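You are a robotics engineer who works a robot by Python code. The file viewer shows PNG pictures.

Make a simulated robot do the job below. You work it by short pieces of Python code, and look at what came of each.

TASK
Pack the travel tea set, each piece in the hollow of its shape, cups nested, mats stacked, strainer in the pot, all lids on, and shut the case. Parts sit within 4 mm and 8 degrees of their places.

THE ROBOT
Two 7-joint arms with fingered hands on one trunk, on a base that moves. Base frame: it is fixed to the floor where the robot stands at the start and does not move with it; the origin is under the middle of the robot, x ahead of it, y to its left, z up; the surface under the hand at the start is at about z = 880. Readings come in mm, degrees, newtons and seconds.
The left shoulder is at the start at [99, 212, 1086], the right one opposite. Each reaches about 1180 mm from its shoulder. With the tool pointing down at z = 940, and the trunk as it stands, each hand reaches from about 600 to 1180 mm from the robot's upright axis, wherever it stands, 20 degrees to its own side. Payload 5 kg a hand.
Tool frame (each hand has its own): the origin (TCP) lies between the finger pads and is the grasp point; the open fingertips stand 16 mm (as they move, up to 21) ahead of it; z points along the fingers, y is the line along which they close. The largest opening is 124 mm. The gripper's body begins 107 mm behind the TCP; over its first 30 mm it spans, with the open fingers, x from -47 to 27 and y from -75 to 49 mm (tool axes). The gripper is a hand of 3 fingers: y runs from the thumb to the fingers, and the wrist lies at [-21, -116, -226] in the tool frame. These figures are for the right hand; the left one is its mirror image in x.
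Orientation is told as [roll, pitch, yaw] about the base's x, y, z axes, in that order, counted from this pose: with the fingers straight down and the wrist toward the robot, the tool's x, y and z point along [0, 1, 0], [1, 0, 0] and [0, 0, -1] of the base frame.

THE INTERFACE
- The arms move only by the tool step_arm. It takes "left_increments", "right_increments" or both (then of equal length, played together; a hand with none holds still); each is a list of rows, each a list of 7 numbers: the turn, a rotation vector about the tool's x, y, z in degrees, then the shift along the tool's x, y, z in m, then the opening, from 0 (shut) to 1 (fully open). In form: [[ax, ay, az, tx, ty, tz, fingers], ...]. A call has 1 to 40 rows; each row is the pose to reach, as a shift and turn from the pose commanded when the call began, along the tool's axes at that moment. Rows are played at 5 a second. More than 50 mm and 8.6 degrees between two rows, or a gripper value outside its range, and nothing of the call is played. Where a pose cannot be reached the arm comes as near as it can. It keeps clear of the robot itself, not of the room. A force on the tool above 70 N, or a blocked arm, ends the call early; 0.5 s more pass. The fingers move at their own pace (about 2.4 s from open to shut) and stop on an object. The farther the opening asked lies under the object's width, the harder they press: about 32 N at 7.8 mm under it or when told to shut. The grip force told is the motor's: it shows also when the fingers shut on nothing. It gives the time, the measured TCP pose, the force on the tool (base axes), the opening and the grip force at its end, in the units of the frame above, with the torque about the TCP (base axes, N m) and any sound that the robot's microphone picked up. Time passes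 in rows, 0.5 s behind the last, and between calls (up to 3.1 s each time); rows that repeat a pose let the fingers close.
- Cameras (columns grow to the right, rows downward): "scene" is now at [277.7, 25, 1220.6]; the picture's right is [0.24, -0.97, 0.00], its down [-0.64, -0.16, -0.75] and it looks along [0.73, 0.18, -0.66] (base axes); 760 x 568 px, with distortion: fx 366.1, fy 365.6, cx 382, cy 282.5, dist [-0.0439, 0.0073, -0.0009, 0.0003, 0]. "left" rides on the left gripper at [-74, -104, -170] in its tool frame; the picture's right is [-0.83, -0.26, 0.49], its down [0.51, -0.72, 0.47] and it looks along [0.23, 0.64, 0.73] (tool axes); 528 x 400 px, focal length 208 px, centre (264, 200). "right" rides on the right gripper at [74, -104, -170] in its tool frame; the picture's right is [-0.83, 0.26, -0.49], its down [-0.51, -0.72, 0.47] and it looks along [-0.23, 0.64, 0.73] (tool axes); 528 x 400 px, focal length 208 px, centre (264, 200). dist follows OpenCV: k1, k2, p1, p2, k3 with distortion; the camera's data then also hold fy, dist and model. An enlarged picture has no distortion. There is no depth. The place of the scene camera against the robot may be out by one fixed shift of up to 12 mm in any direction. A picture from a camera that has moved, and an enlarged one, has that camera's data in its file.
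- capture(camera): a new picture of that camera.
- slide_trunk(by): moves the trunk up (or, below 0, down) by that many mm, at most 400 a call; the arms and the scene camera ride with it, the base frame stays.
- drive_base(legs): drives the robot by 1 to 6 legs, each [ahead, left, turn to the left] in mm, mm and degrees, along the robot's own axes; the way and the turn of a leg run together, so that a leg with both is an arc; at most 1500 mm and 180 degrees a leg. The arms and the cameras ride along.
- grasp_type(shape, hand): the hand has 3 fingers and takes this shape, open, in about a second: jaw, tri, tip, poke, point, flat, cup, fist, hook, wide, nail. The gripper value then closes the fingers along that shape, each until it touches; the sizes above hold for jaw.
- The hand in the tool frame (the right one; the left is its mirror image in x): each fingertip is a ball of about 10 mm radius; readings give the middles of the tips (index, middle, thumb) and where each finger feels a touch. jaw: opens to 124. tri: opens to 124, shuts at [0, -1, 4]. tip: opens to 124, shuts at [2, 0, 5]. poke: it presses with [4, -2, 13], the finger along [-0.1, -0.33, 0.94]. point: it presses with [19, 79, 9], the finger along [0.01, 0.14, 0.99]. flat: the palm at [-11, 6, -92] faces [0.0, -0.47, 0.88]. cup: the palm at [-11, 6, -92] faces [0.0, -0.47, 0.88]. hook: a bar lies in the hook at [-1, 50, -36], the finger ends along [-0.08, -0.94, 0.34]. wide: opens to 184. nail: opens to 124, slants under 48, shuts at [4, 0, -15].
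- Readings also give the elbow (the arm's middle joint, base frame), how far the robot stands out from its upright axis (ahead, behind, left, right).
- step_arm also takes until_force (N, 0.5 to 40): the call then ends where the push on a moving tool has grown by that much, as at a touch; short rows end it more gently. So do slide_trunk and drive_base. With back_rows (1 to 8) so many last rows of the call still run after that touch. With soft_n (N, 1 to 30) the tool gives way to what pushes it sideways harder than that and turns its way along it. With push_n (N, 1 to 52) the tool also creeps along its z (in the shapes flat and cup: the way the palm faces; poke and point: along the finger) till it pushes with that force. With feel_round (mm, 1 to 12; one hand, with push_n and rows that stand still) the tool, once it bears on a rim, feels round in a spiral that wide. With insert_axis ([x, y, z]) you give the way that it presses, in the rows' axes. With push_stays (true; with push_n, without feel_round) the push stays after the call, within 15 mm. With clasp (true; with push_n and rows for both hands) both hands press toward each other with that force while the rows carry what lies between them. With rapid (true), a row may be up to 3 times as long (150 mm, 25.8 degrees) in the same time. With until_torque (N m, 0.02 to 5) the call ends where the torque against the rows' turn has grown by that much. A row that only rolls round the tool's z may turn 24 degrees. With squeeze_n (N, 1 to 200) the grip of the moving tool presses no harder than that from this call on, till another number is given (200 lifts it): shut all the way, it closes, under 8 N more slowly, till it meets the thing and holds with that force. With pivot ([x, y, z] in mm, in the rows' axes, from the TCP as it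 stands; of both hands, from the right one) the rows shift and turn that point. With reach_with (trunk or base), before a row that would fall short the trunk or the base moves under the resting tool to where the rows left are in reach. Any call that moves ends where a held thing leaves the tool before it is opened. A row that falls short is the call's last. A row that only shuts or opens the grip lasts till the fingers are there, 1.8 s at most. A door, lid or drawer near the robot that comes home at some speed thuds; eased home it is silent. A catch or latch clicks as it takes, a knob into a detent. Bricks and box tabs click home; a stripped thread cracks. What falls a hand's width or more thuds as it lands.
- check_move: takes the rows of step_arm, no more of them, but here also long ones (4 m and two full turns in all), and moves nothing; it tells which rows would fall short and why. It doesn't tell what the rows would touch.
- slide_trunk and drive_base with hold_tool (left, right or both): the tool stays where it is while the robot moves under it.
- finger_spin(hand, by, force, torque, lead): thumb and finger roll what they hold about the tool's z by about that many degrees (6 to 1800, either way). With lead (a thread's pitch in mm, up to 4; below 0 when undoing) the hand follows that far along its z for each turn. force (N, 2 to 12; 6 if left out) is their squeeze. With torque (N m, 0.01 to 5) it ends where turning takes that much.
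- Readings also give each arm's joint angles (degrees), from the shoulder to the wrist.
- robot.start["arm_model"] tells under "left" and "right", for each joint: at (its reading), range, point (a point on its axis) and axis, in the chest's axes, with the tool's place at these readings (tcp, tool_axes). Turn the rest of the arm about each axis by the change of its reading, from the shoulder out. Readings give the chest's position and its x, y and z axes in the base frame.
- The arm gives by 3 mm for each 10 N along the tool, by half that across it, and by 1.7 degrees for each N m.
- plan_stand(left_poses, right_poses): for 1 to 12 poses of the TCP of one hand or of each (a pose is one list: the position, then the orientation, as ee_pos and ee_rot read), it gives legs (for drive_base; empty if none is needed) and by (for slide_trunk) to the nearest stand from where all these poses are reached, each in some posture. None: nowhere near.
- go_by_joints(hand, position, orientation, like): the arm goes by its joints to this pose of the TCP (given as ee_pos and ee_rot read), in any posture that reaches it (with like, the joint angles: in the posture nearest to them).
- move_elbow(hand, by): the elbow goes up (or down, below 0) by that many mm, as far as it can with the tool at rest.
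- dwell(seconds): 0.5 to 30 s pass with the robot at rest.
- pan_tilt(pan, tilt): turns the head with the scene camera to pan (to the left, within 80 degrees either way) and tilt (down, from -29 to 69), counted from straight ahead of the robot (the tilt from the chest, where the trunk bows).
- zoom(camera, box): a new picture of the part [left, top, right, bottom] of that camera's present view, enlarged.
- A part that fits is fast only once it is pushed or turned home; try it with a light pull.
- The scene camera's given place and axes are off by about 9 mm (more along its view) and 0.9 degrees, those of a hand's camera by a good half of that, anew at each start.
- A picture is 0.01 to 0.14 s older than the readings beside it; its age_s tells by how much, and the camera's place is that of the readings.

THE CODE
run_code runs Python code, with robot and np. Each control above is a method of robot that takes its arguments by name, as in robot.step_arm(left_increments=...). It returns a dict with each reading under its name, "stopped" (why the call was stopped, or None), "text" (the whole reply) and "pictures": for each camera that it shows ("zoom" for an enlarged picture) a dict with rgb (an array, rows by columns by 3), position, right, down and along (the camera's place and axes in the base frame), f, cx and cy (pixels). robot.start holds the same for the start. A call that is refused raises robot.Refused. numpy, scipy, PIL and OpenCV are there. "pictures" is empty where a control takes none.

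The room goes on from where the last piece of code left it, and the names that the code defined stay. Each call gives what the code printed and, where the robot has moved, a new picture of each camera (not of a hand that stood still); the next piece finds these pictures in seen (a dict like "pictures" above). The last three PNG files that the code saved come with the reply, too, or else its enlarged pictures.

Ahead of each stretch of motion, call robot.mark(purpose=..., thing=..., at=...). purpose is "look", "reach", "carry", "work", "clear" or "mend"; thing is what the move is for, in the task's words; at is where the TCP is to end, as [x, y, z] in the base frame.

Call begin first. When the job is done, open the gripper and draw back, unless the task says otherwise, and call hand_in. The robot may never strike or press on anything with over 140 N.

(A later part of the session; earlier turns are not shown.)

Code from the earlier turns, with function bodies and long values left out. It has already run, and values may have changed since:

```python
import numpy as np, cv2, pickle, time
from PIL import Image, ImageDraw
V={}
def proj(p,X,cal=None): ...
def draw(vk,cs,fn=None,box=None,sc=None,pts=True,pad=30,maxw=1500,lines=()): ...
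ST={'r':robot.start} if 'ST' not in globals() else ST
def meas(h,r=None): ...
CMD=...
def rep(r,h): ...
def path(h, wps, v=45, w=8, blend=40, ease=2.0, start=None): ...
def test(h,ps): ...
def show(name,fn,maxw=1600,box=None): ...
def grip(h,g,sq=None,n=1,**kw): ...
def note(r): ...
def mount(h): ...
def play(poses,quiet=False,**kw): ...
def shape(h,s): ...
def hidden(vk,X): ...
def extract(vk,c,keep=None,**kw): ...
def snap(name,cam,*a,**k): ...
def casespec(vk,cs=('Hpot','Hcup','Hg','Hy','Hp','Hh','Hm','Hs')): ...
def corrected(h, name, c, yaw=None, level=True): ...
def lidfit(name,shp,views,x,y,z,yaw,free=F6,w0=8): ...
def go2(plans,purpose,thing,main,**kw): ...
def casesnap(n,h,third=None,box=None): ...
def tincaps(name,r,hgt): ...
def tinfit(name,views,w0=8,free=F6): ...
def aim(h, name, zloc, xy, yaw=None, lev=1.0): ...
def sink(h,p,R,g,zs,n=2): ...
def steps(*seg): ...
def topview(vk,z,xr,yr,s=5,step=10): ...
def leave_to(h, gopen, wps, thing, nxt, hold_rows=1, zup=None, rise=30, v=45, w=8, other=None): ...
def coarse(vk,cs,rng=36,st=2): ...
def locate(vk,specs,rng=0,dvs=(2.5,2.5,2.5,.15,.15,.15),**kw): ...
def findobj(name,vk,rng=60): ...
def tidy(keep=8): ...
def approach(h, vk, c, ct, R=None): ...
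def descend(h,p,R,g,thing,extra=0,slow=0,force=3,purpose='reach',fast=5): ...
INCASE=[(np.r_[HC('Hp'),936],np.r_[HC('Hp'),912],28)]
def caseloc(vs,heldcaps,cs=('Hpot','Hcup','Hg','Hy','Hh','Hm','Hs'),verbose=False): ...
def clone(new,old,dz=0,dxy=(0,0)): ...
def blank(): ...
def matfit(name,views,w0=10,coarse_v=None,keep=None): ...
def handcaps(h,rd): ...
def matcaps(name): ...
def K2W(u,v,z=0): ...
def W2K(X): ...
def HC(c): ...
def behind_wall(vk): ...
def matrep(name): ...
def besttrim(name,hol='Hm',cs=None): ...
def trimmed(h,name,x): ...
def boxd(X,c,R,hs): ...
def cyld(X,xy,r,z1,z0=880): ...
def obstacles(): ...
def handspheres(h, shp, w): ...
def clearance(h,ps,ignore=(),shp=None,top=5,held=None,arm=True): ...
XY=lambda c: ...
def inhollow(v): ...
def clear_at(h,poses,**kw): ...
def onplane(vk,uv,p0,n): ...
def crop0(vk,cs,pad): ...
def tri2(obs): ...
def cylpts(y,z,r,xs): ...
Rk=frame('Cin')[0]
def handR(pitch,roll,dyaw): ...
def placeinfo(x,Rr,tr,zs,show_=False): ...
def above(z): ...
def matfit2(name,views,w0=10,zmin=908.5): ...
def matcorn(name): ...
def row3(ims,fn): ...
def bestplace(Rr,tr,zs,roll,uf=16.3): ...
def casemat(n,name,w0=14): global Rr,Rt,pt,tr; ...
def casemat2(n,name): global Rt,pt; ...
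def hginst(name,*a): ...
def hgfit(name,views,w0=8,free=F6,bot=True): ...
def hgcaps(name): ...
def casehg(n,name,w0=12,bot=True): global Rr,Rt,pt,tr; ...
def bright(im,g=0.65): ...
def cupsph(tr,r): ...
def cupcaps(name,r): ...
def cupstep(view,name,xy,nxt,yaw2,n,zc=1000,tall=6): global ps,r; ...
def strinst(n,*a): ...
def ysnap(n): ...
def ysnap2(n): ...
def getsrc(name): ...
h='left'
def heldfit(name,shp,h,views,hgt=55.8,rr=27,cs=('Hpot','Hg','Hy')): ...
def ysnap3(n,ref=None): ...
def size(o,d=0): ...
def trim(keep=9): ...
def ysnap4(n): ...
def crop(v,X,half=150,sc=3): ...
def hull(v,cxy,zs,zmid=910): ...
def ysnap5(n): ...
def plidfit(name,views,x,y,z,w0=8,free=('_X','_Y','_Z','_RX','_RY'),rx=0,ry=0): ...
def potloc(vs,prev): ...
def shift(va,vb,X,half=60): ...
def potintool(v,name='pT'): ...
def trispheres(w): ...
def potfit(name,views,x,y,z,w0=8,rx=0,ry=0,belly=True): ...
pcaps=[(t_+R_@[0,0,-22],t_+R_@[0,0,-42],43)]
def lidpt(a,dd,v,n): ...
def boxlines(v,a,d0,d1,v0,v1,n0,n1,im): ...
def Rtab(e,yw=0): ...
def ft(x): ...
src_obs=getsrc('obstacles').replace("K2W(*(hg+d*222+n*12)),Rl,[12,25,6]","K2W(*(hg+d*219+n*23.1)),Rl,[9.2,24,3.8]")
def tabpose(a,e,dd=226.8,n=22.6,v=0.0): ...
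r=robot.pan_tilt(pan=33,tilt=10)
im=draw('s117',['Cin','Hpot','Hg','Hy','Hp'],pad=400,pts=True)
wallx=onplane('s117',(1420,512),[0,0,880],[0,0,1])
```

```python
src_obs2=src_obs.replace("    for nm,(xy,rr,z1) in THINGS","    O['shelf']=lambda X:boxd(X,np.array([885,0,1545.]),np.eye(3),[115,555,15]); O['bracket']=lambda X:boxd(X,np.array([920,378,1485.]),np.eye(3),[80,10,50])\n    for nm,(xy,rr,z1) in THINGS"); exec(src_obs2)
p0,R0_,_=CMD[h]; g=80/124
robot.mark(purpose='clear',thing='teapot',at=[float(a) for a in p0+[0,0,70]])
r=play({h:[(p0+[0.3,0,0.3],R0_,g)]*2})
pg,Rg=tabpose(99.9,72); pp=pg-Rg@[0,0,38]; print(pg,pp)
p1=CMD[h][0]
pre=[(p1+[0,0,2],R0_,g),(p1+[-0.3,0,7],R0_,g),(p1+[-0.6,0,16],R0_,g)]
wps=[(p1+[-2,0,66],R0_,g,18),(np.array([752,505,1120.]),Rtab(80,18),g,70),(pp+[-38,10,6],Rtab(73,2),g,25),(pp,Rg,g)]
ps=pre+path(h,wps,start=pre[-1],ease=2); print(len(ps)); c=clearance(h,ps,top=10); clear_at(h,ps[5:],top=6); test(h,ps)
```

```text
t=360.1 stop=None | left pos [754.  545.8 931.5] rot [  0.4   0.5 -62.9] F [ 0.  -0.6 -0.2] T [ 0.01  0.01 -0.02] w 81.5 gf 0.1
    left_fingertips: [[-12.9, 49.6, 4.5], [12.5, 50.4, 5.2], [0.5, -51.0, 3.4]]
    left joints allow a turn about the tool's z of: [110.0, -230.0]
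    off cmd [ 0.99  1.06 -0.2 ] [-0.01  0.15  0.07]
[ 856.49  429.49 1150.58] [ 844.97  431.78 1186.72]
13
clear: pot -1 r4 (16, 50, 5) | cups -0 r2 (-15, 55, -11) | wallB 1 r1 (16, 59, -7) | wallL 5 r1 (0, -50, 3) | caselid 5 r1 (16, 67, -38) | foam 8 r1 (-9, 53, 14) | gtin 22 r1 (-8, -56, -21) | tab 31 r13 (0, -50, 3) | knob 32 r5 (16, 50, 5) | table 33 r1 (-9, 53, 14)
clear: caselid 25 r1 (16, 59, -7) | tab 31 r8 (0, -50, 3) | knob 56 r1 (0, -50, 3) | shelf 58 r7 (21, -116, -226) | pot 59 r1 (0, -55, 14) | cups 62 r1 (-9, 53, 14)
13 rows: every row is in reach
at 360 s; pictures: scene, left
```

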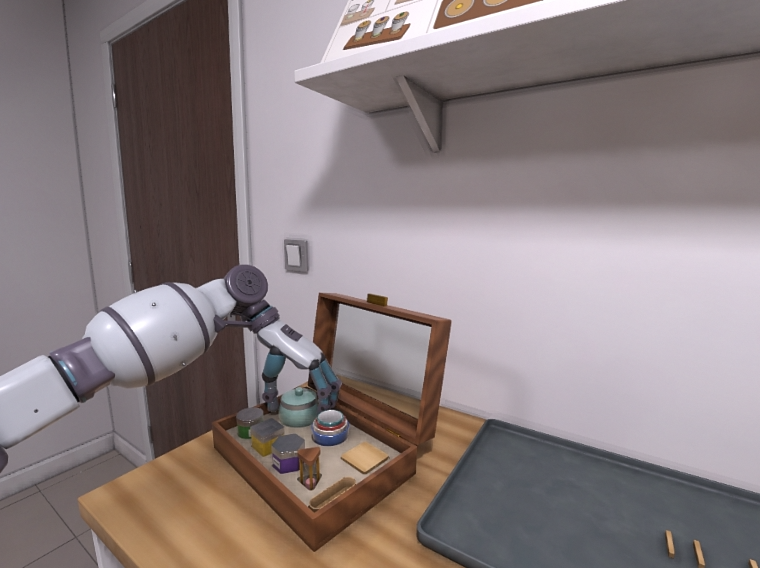

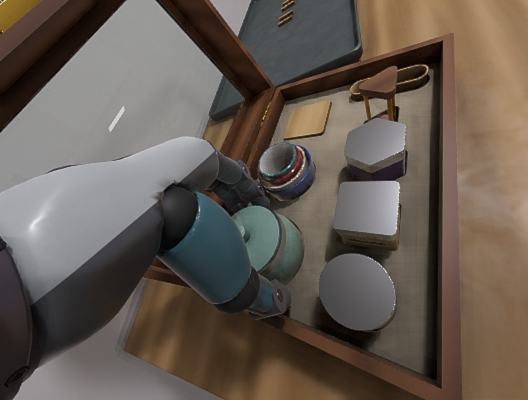

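```python
pre=[(p1+[0,0,2],R0_,g),(p1+[-0.2,0,7],R0_,g),(p1+[-0.4,0,16],R0_,g),(p1+[-0.6,0,29],R0_,g)]
wps=[(p1+[-1,0,70],R0_,g,16),(np.array([750,505,1120.]),Rtab(80,18),g,70),(pp+[-38,10,6],Rtab(73,2),g,25),(pp,Rg,g)]
ps=pre+path(h,wps,start=pre[-1],ease=2,v=40); print(len(ps))
if test(h,ps):
    robot.mark(purpose='reach',thing='case lid',at=[float(a) for a in pg])
    r=play({h:ps}); print(r['left_elbow'],r['left_joint angles'] if 'left_joint angles' in r else [l for l in r['text'].split('\n') if 'left_joint' in l])
    r=shape(h,'tip')
```

```text
14
14 rows: every row is in reach
t=363.2 stop=None | left pos [ 844.4  432.  1185.9] rot [  17.8   -0.2 -101.2] F [0.4 0.  0.2] T [0.02 0.01 0.01] w 81.1 gf 0.0
    left_fingertips: [[-12.9, 49.6, 4.5], [12.5, 50.4, 5.2], [0.5, -51.0, 3.4]]
    left joints allow a turn about the tool's z of: [20.0, -270.0]
    off cmd [-0.57  0.22 -0.82] [-0.16  0.24  0.04]
[454.4, 523.3, 1155.1] [131.6, 43.9, -49.2, 52.0, 105.2, -110.8, -85.3]
t=364.1 stop=None | left pos [ 844.4  432.1 1185.5] rot [  17.8    0.  -101.1] F [-0.3  0.   0. ] T [ 0.01 -0.03 -0.02] w 112.3 gf 0.1
    left_fingertips: [[-0.4, 71.0, 2.9], [12.7, -4.1, -51.6], [0.2, -72.1, 1.3]]
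at 364 s; pictures: scene, left
```

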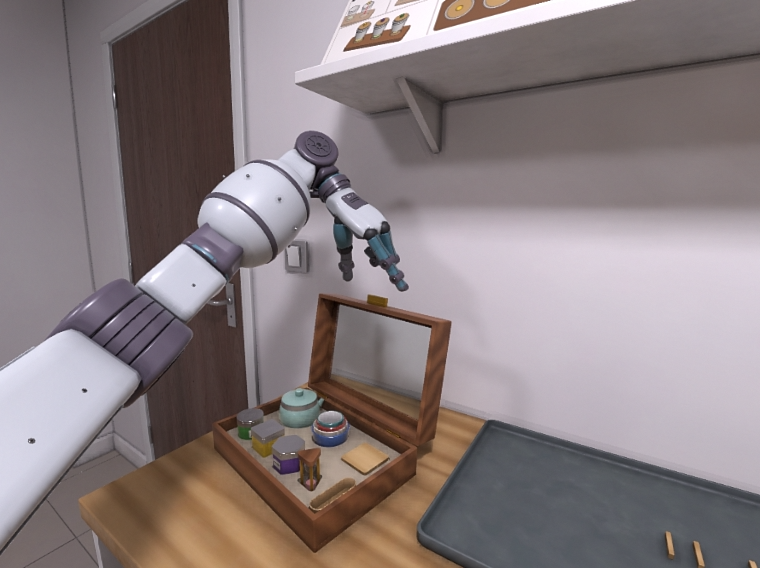

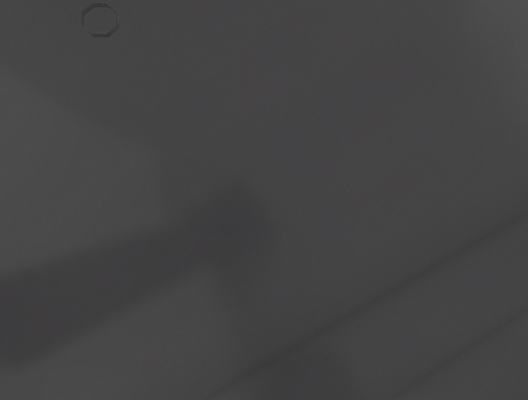

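```python
trim(1); snap('s118','scene',[200,370,430,530],6); snap('s119','scene',[300,230,460,340],6)
rc=robot.capture(camera='right')['pictures']['right']; Y=(lidpt(99.9,222,0,23)-rc['position'])@np.c_[rc['right'],rc['down'],rc['along']]; print(rc['f']*Y[0]/Y[2]+rc['cx'],rc['f']*Y[1]/Y[2]+rc['cy'],Y)
Image.fromarray(rc['rgb']).save('a3.png')
locate('s118',{'Cin':{}},ws=(10,5,3),verbose=False,dvs=(2,2,2,.2,.2,.2)); print(V['s118']['dv'])
V['s119']['dv']=V['s118']['dv'].copy()
show('s118','a1.png')
im=V['s119']['rgb'].copy(); boxlines('s119',99.9,210,228.2,-24,24,19.4,26.8,im); boxlines('s119',99.9,0,210,-155,155,0,47,im)
pm,Rm=meas(h)
for t in ST['r']['left_fingertips']:
    u=proj(V['s119'],(pm+Rm@t)[None])[0]; cv2.circle(im,tuple(u.astype(int)),3,(255,0,0),-1)
Image.fromarray(im).save('a2.png')
```

```text
147.50172651339963 -164.2806751892876 [-252.84 -790.6   450.56]
[-0.04  0.91 -1.63 -0.01 -0.01  0.02]
a1.png scale 1
at 371 s; pictures: a3.png, a1.png, a2.png
```

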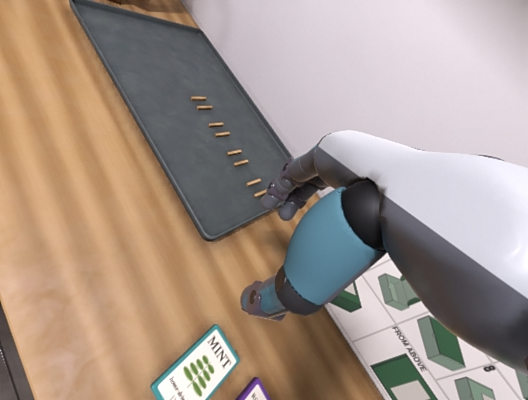

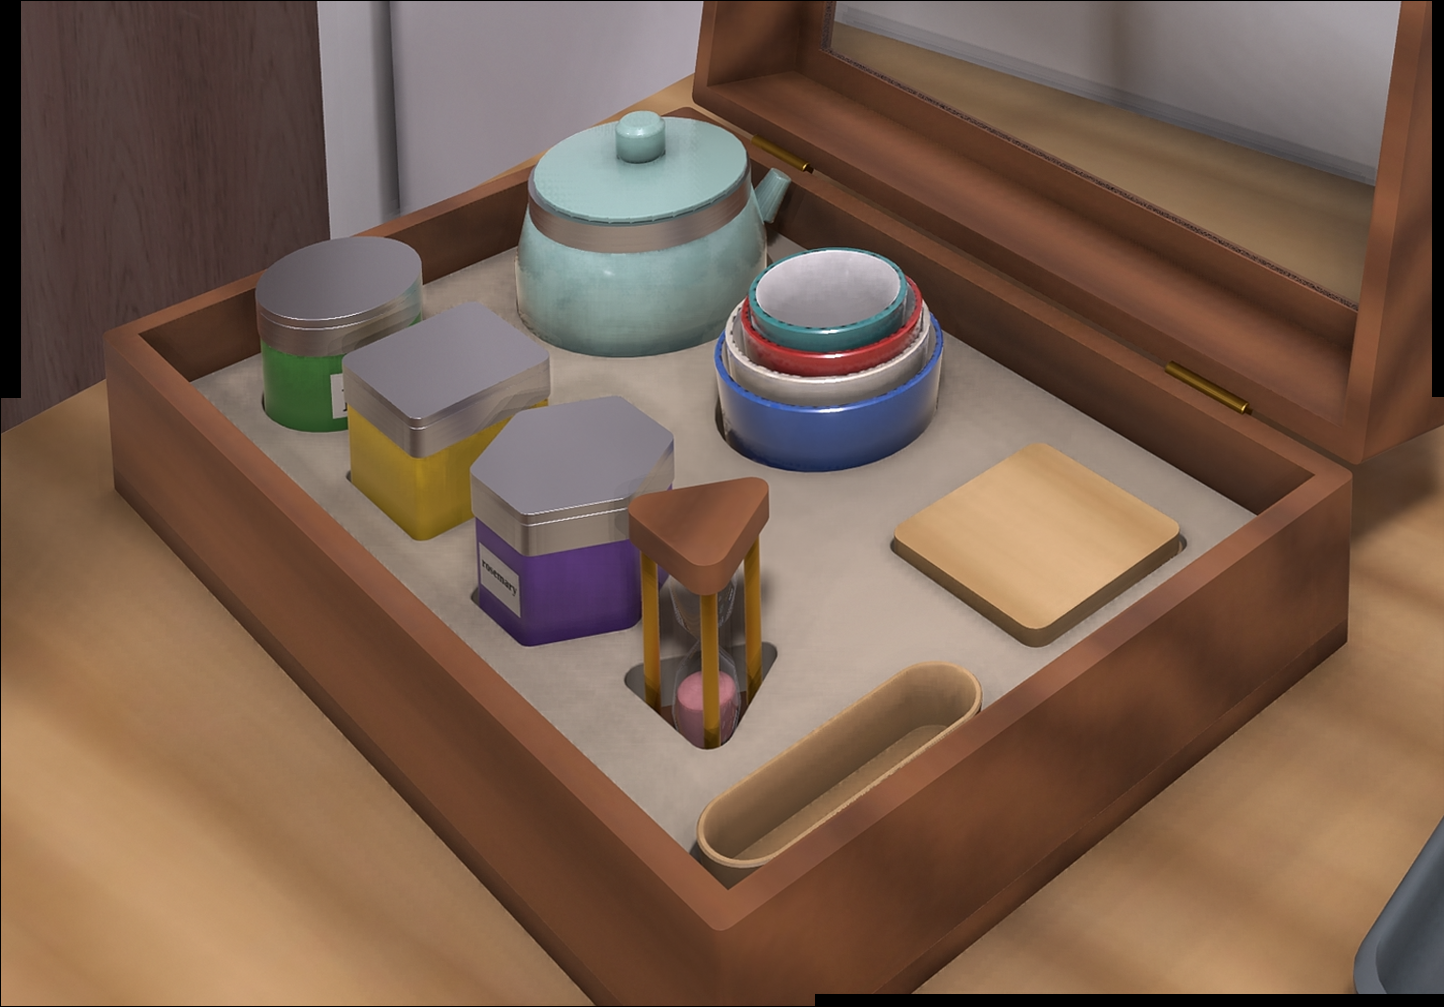

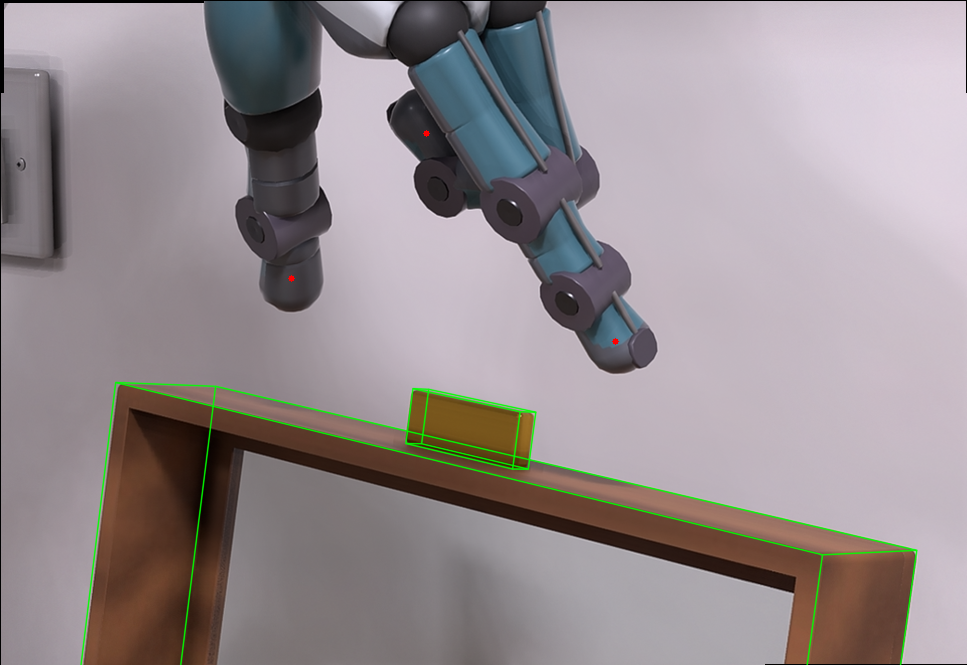

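```python
g=60/124
pn,Rg=tabpose(99.9,72,dd=226.8+7)
p0=CMD[h][0]
ps=[(p0+(pn-p0)*f,Rg,g) for f in (0.04,0.14,0.32,0.54,0.75,0.92,1)]
r=play({h:ps})
def lidco(X,a):
    k=W2K(X); du,dz=k[0]-105.7,k[2]-931; a=np.radians(a); return np.array([-du*np.cos(a)+dz*np.sin(a),k[1],du*np.sin(a)+dz*np.cos(a)])
def tabview(n,a,fn='a2.png',k=2):
    trim(1); v='s%d'%n
    c=robot.capture(camera='scene')['pictures']['scene']; Y=(lidpt(a,215,0,23)-c['position'])@np.c_[c['right'],c['down'],c['along']]; u=(c['f']*Y[0]/Y[2]+c['cx'],c['f']*Y[1]/Y[2]+c['cy'])
    snap(v,'scene',[int(u[0]-42),int(u[1]-38),int(u[0]+42),int(u[1]+24)],6); V[v]['dv']=V['s118']['dv'].copy()
    raw=V[v]['rgb']; im=raw.copy(); boxlines(v,a,210,228.2,-24,24,19.5,27.3,im); boxlines(v,a,0,210,-155,155,0,47,im)
    pm,Rm=meas(h)
    for t in ST['r']['left_fingertips'][::2]:
        X=pm+Rm@t; u=proj(V[v],X[None])[0]; rr=9.3*V[v]['f']/((X-V[v]['position'])@V[v]['along'])
        cv2.circle(im,tuple((u*16).astype(int)),int(rr*16),(255,0,0),1,cv2.LINE_AA,4); print('tip (d,v,n)',lidco(X,a))
    row3([cv2.resize(i,None,fx=k,fy=k,interpolation=cv2.INTER_CUBIC) for i in (raw,im)],fn)
tabview(120,99.9)
```

```text
t=375.3 stop=None | left pos [ 859.4  430.3 1155.7] rot [  17.8    0.  -101.1] F [-0.3 -0.5 -0.4] T [-0.01  0.02  0.  ] w 60.3 gf 0.1
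    left_fingertips: [[-0.3, 38.9, 4.6], [13.4, -4.2, -57.1], [0.5, -41.8, 3.2]]
    left joints allow a turn about the tool's z of: [70.0, -270.0]
    off cmd [ 1.73  1.04 -1.78] [0.04 0.2  0.14]
tip (d,v,n) [227.9  -38.14  24.91]
tip (d,v,n) [229.48  42.56  24.77]
at 375 s; pictures: scene, left, a2.png
```

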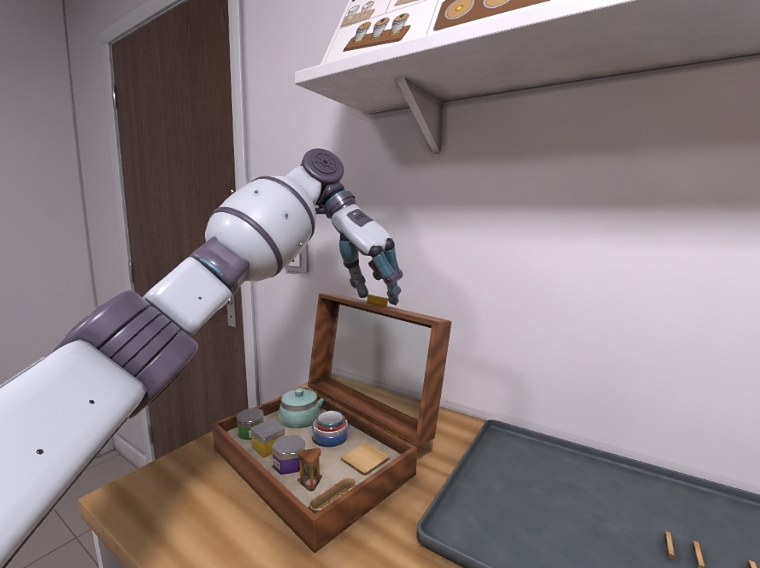

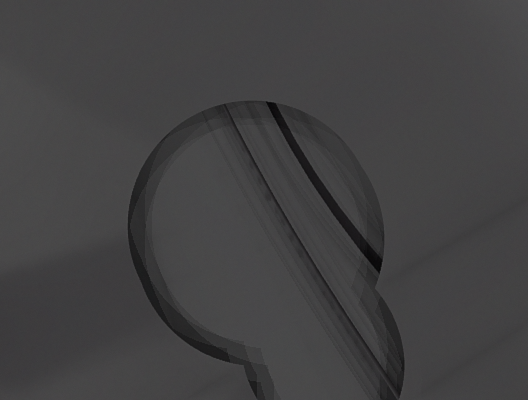

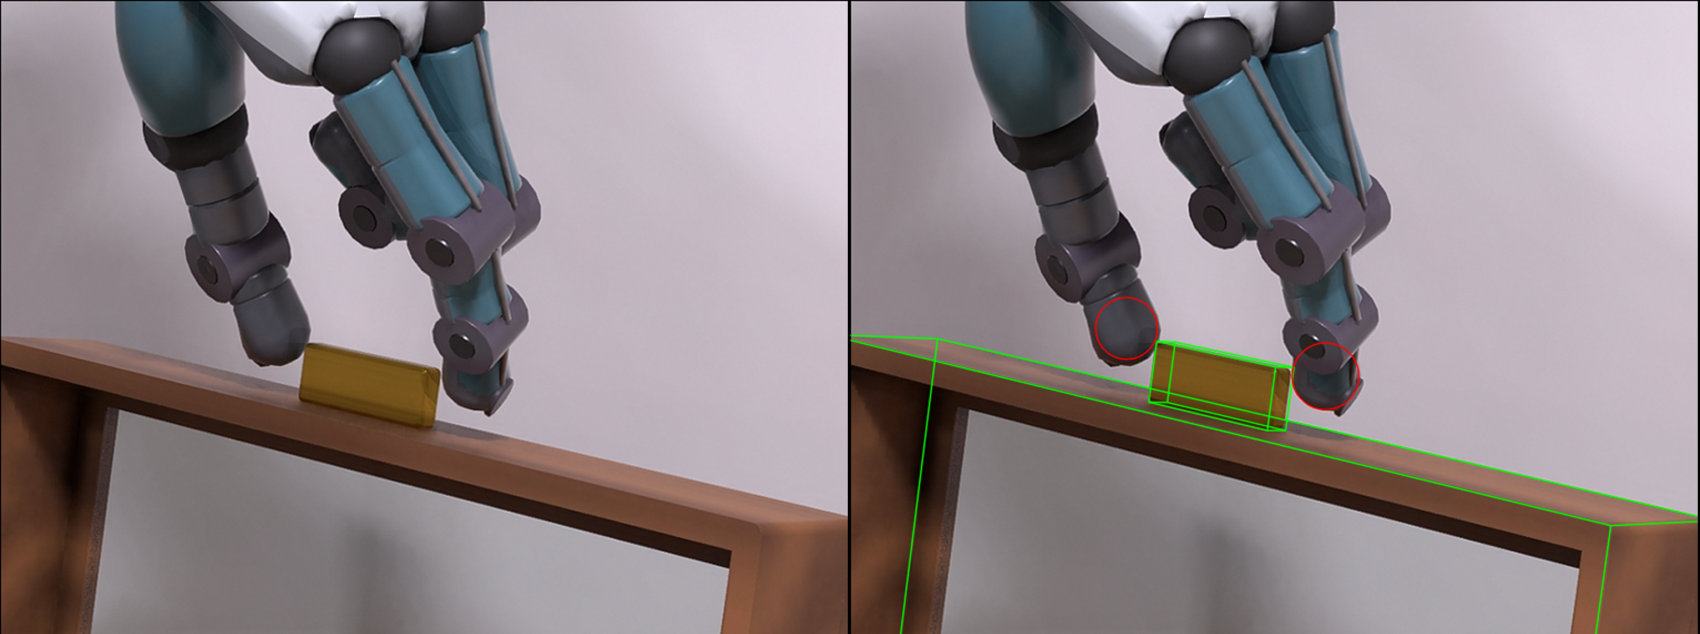

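```python
ps=[(*tabpose(99.9,72,dd=226.8+7-s,n=21.6,v=-1.2),g) for s in steps((3,1.5),(9,0.9))]
robot.mark(purpose='reach',thing='case lid',at=[float(a) for a in ps[-3][0]])
r=play({h:ps},until_force=2.2)
print('cmd',lidco(CMD[h][0]+CMD[h][1]@[-0.6,-0.6,4.2],99.9))
r=grip(h,0,22,n=2)
tabview(121,99.9)
```

```text
t=377.3 stop=stopped in row 8 (left hand): the force on the tool changed by as much as was asked; the commanded pose now lies on the row's line, as far along as the tool got | left pos [ 855.4  428.3 1150.9] rot [  17.8    0.1 -101.1] F [-0.1  0.9  0.8] T [-0.02 -0.01 -0.01] w 60.1 gf 0.1
    left_fingertips: [[-0.3, 38.9, 4.6], [13.4, -4.2, -57.1], [0.5, -41.8, 3.2]]
    left joints allow a turn about the tool's z of: [70.0, -270.0]
    stopped in row 8 (left hand): the force on the tool changed by as much as was asked; the commanded pose now lies on the row's line, as far along as the tool got
    off cmd [ 0.08 -0.2  -0.02] [0.14 0.18 0.14]
cmd [222.77  -1.2   21.6 ]
t=379.0 stop=None | left pos [ 855.7  428.6 1150.8] rot [  17.9   -0.2 -101.1] F [0.8 0.1 1. ] T [-0.08 -0.03  0.02] w 41.8 gf 22.2
    left_mean force: [0.36, 0.27, 0.8]
    left_fingertips: [[-1.2, 31.0, 4.7], [13.7, -4.0, -66.2], [-0.7, -34.0, 4.5]]
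    left_touch: [[-1.7, 24.4, 5.2], -, [0.0, -26.1, 4.4]]
    right_mean force: [0.19, 0.03, 0.09]
    left joints allow a turn about the tool's z of: [70.0, -270.0]
    off cmd [ 0.38  0.1  -0.12] [-0.18  0.14  0.14]
tip (d,v,n) [222.11 -32.65  21.72]
tip (d,v,n) [222.27  32.35  21.95]
at 379 s; pictures: scene, left, a2.png
```

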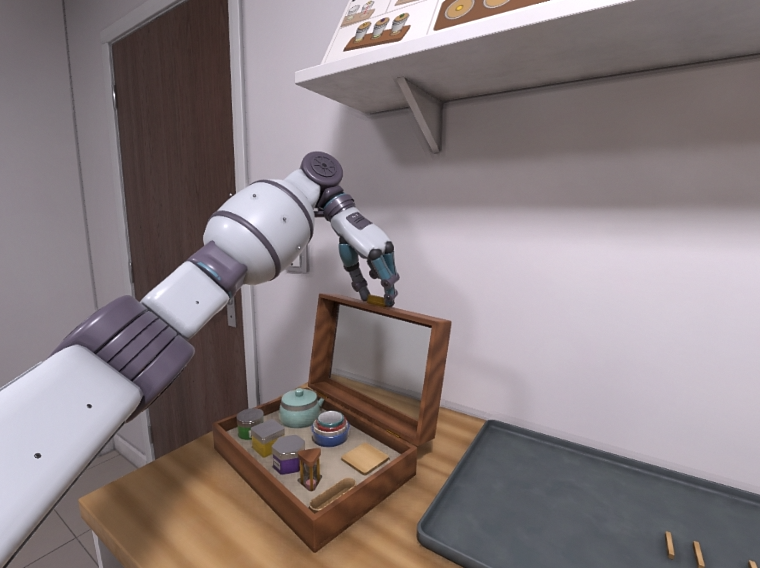

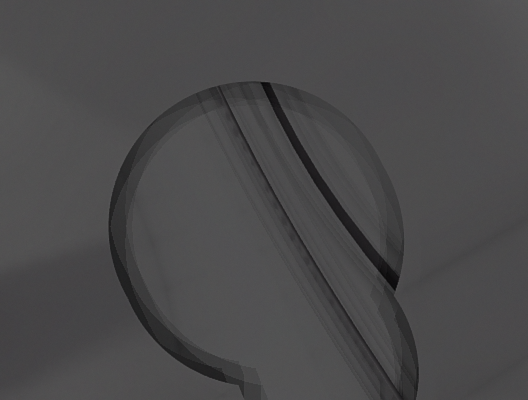

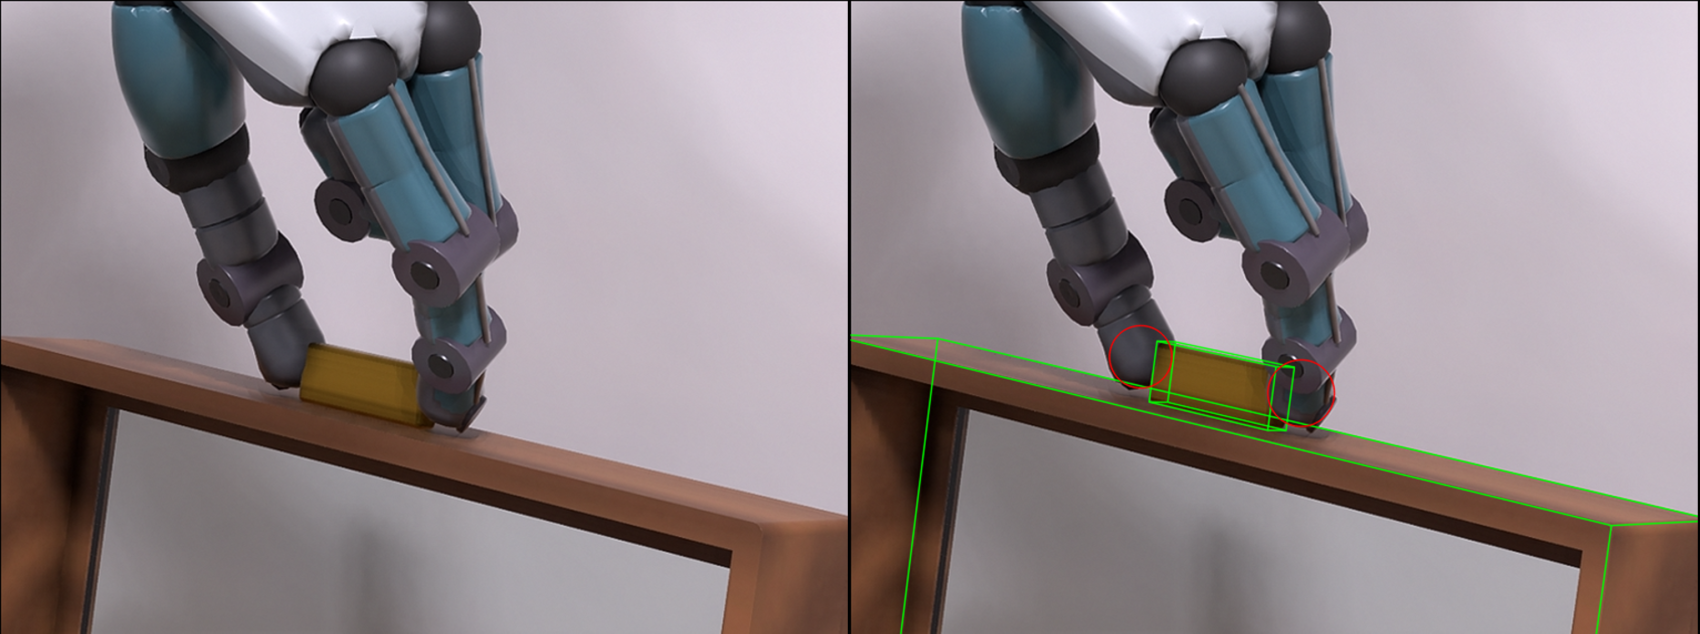

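```python
ARC=dict(dd=222.8+4.2,n=21.6,v=-1.2)
def arcrows(a0,a1,step,ease=2.5):
    T=abs(a1-a0)/step+ease; N=int(np.ceil(T)); out=[]
    for k in range(1,N+1):
        t=k/N*T; c=T-ease; ta=min(ease,T/2); s=(t*t/2/ease if t<ta else c-(T-t)**2/2/ease if t>T-ta else t-ease/2)/c
        a=a0+(a1-a0)*s; out.append((*tabpose(a,30+42*a/99.9,**ARC),0))
    return out
def lidforce(r,a):
    F=Rk.T@np.array(r['left_ft_force']); a=np.radians(a); return np.array([-F[0]*np.cos(a)+F[2]*np.sin(a),F[1],F[0]*np.sin(a)+F[2]*np.cos(a)])
ps=arcrows(99.9,78,3); print(len(ps))
if test(h,ps):
    robot.mark(purpose='work',thing='case lid',at=[float(a) for a in tabpose(0,30,**ARC)[0]])
    r=play({h:ps}); print('F (d,v,n)',lidforce(r,78),r['left_elbow'])
    tabview(122,78)
```

```text
10
10 rows: every row is in reach
t=381.3 stop=None | left pos [ 772.2  444.6 1157.5] rot [  27.5    0.  -101.4] F [0.6 1.9 1.7] T [-0.19 -0.03  0.1 ] w 41.9 gf 22.0
    left_fingertips: [[-0.6, 30.2, 5.8], [12.8, -3.4, -71.7], [-0.7, -34.2, 3.7]]
    left_touch: [[-0.5, 25.7, 6.5], -, [-0.5, -27.1, 3.6]]
    left joints allow a turn about the tool's z of: [90.0, -240.0]
    off cmd [ 0.68 -0.55  0.07] [-0.06 -0.29 -0.16]
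F (d,v,n) [1.62 1.98 0.57] [369.8, 608.5, 1090.4]
tip (d,v,n) [221.19 -32.42  22.73]
tip (d,v,n) [223.14  31.99  22.25]
at 381 s; pictures: scene, left, a2.png
```

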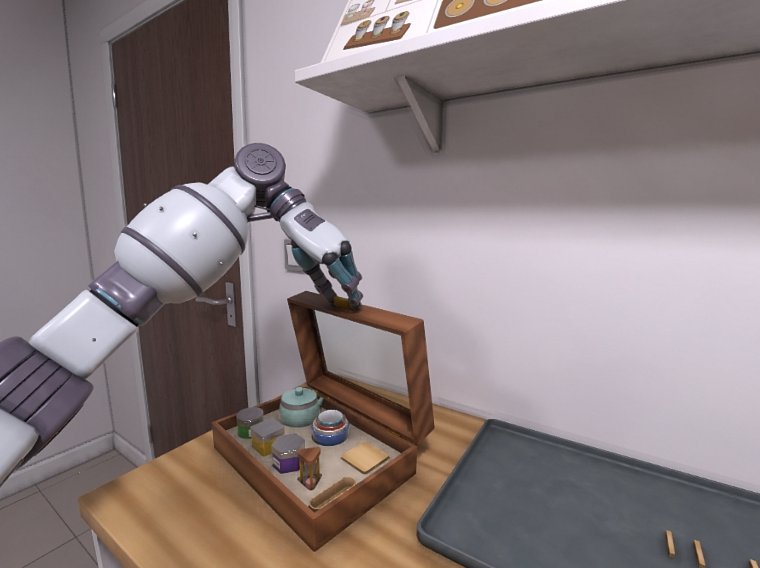

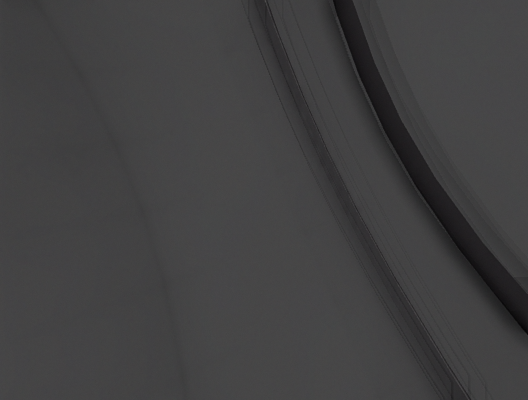

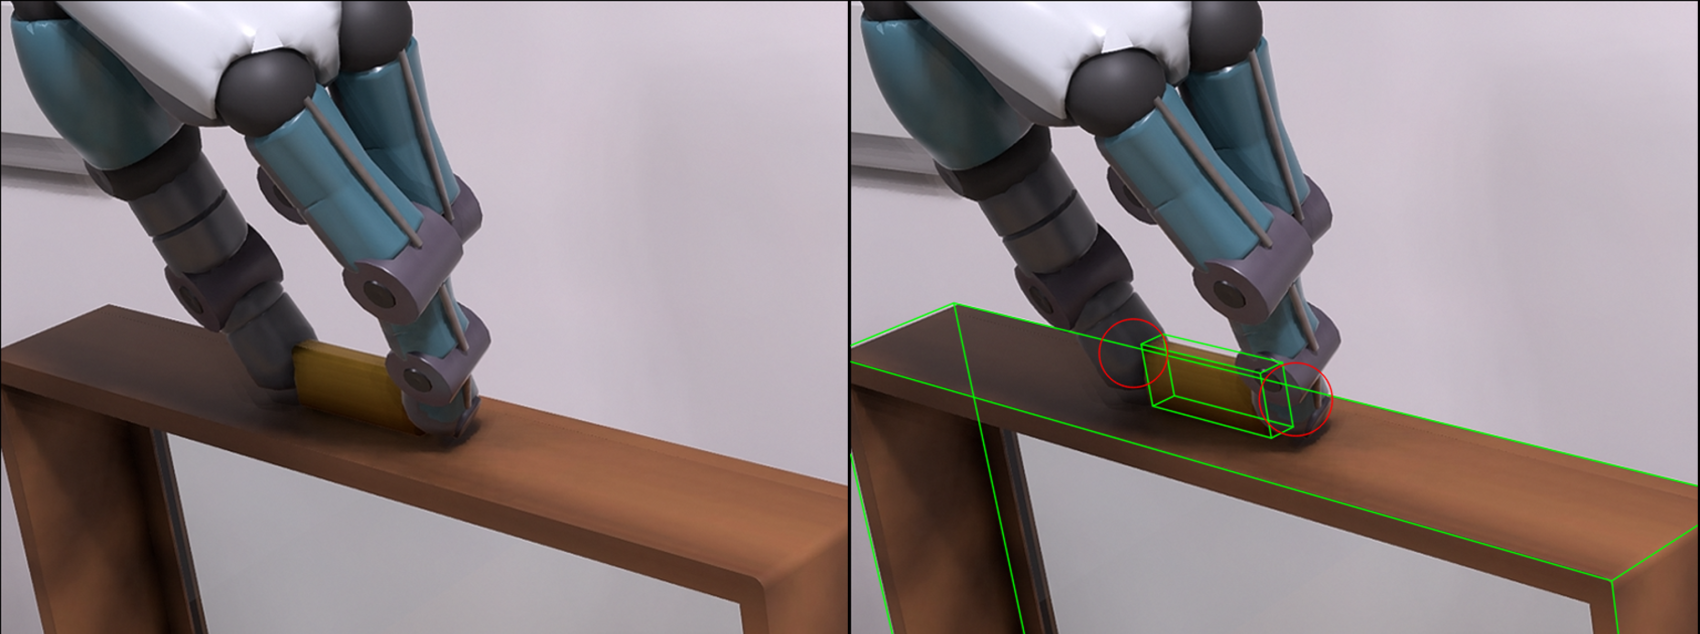

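```python
ARC['v']=-0.6
ps=arcrows(78,35,3.6); print(len(ps))
if test(h,ps):
    r=play({h:ps}); print('F (d,v,n)',lidforce(r,35),r['left_elbow'])
    tabview(123,35)
```

```text
15
15 rows: every row is in reach
t=384.8 stop=None | left pos [ 629.   474.3 1079.3] rot [  45.2    0.1 -101. ] F [-1.2 -0.3 -0.5] T [-0.02  0.    0.03] w 41.9 gf 21.9
    left_fingertips: [[-0.6, 30.2, 5.8], [12.8, -3.4, -71.7], [-0.1, -34.1, 2.9]]
    left_touch: [[-1.4, 24.6, 5.1], -, [0.1, -26.4, 3.7]]
    left joints allow a turn about the tool's z of: [110.0, -130.0]
    off cmd [ 0.66  0.09 -0.57] [0.11 0.06 0.24]
F (d,v,n) [ 0.63 -0.53 -1.05] [87.1, 687.2, 1135.6]
tip (d,v,n) [220.25 -31.16  21.24]
tip (d,v,n) [223.31  33.12  22.17]
at 385 s; pictures: scene, left, a2.png
```

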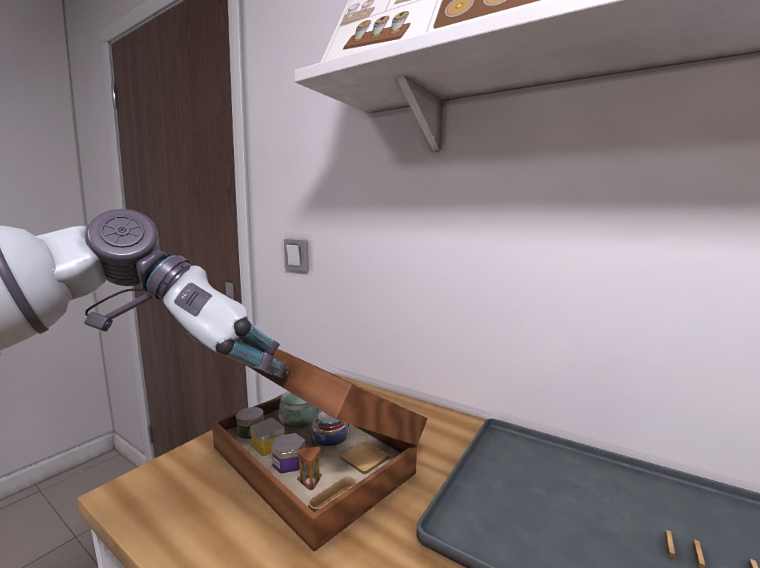

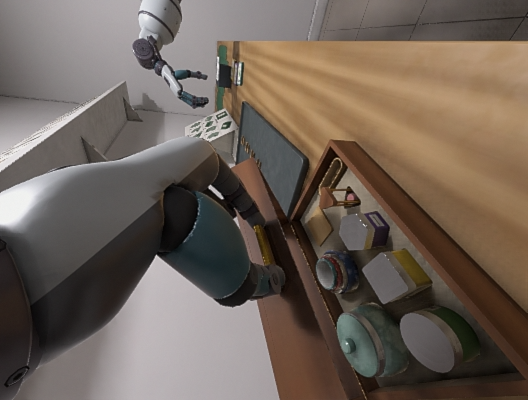

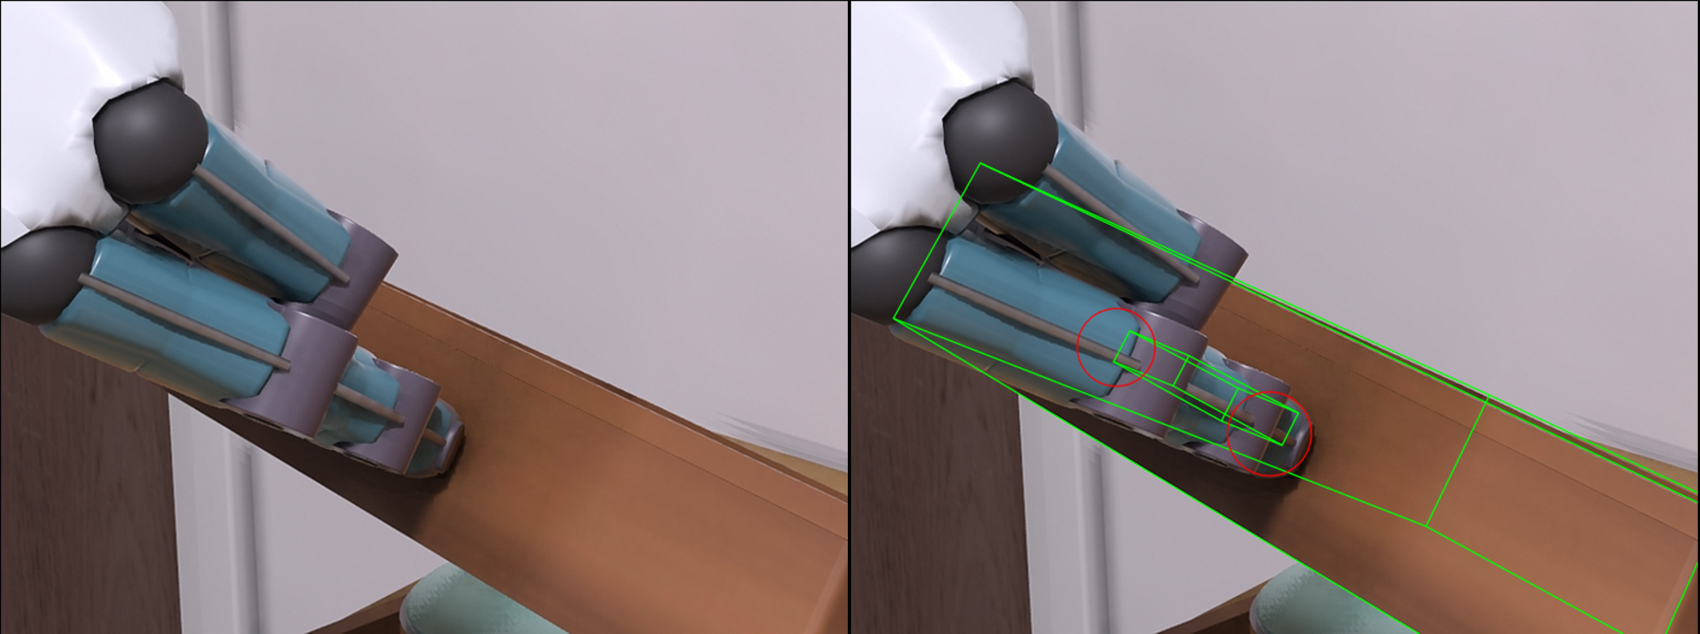

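```python
ps=arcrows(35,5,3.4); print(len(ps)); clearance(h,ps,ignore=('caselid','tab'),top=4)
if test(h,ps):
    r=play({h:ps}); print('F (d,v,n)',lidforce(r,5),r['left_elbow'])
    trim(1); snap('l124','left',[180,100,420,400],4); show('l124','a2.png')
```

```text
12
clear: wallF 33 r12 (0, 31, 5) | ptin 38 r12 (0, 34, 14) | ytin 41 r12 (0, -36, 14) | hg 46 r12 (0, 34, 14)
12 rows: every row is in reach
t=387.8 stop=None | left pos [577.8 485.  973.9] rot [  58.1    0.  -101. ] F [-3.5  0.4 -2.2] T [-0.01 -0.03  0.07] w 41.5 gf 21.8
    left_fingertips: [[-0.6, 30.2, 5.8], [12.8, -3.4, -71.7], [-0.1, -34.1, 2.9]]
    left_touch: [[0.6, 25.0, 5.0], -, [1.3, -27.8, 5.2]]
    left joints allow a turn about the tool's z of: [120.0, -130.0]
    off cmd [-0.89  0.92 -0.78] [-0.04 -0.2   0.24]
F (d,v,n) [ 3.31 -0.29 -2.5 ] [-15.3, 674.4, 1151.3]
a2.png scale 1
at 388 s; pictures: scene, left, a2.png
```

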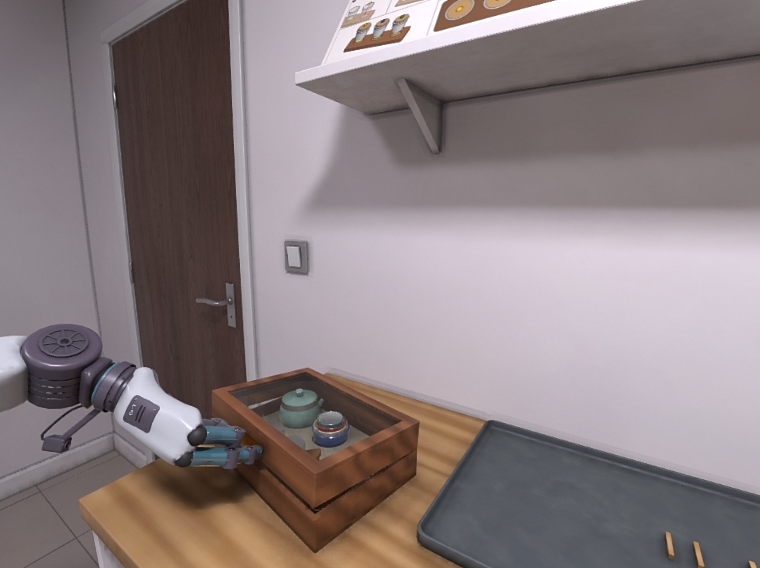

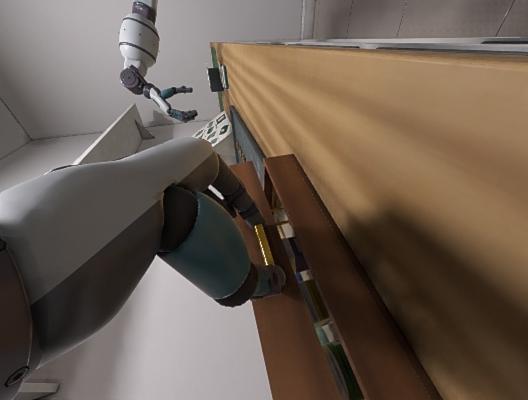

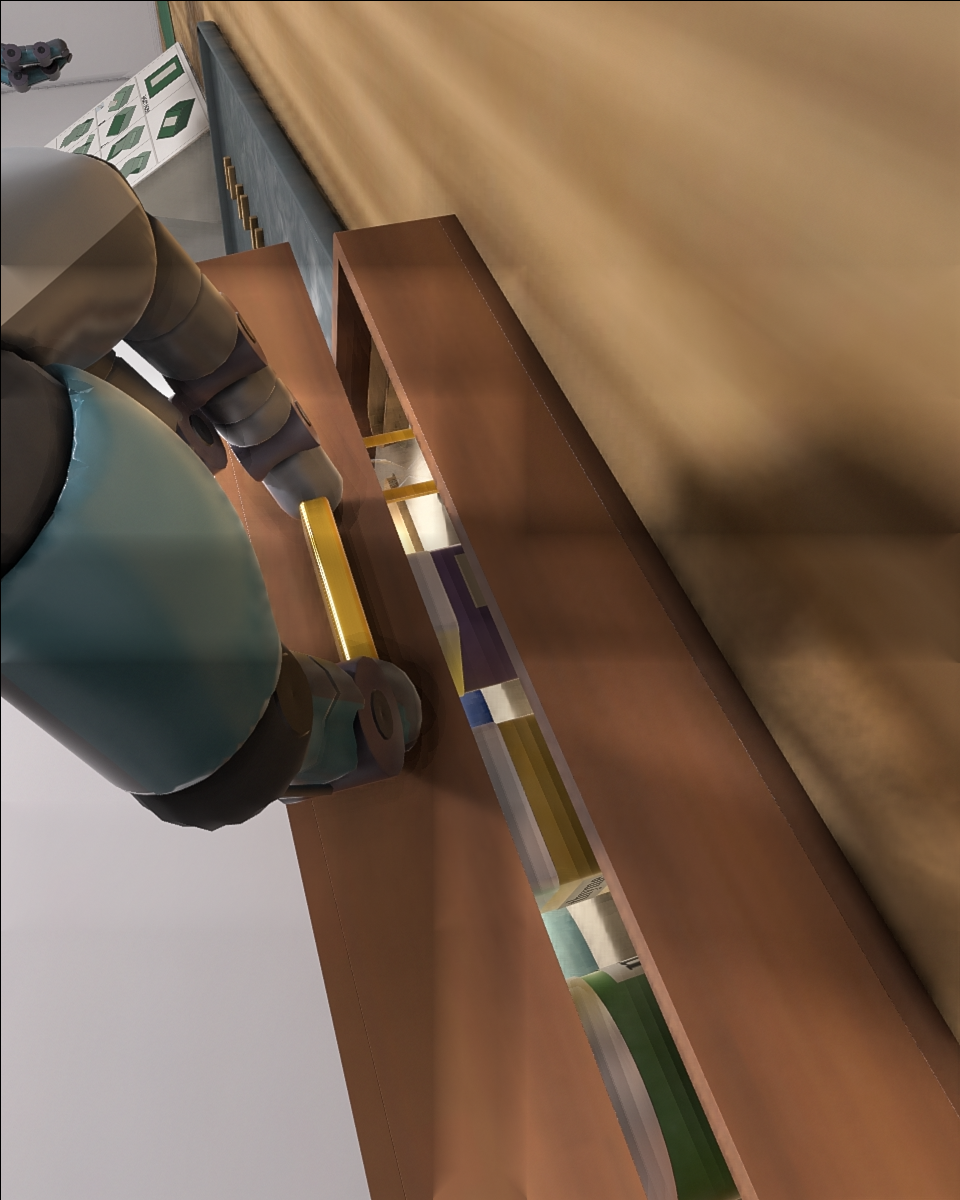

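```python
ARC['dd']+=1.0
ps=[(*tabpose(a,30+42*max(a,0)/99.9,**ARC),0) for a in (4.5,3.6,2.6,1.8,1.2,0.7,0.3,0,-0.3,-0.6,-0.9,-1.2,-1.5)]
r=play({h:ps},until_force=6); print('F (d,v,n)',lidforce(r,0),'cmd',lidco(CMD[h][0]+CMD[h][1]@[-0.6,-0.6,4.2],0))
trim(1); snap('l125','left',[180,100,420,400],4); snap('s125','scene',[190,350,440,565],5)
row3([V['l125']['rgb'],V['s125']['rgb']],'a2.png')
```

```text
t=391.2 stop=stopped in row 13 (left hand): the force on the tool changed by as much as was asked; the commanded pose now lies on the row's line, as far along as the tool got | left pos [574.6 485.5 953.2] rot [  60.2    0.  -101. ] F [-0.4 -1.4  3. ] T [-0.06 -0.03  0.15] w 41.5 gf 22.1
    left_fingertips: [[-0.6, 30.2, 5.8], [12.8, -3.4, -71.7], [2.2, -34.0, 3.3]]
    left_touch: [[-0.1, 23.9, 5.1], -, [3.0, -28.0, 4.8]]
    left joints allow a turn about the tool's z of: [140.0, -130.0]
    stopped in row 13 (left hand): the force on the tool changed by as much as was asked; the commanded pose now lies on the row's line, as far along as the tool got
    off cmd [-0.15  0.64  0.02] [-0.04 -0.2   0.24]
F (d,v,n) [ 0.12 -1.45  3.  ] cmd [223.99  -0.6   19.56]
at 391 s; pictures: scene, left, a2.png
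```

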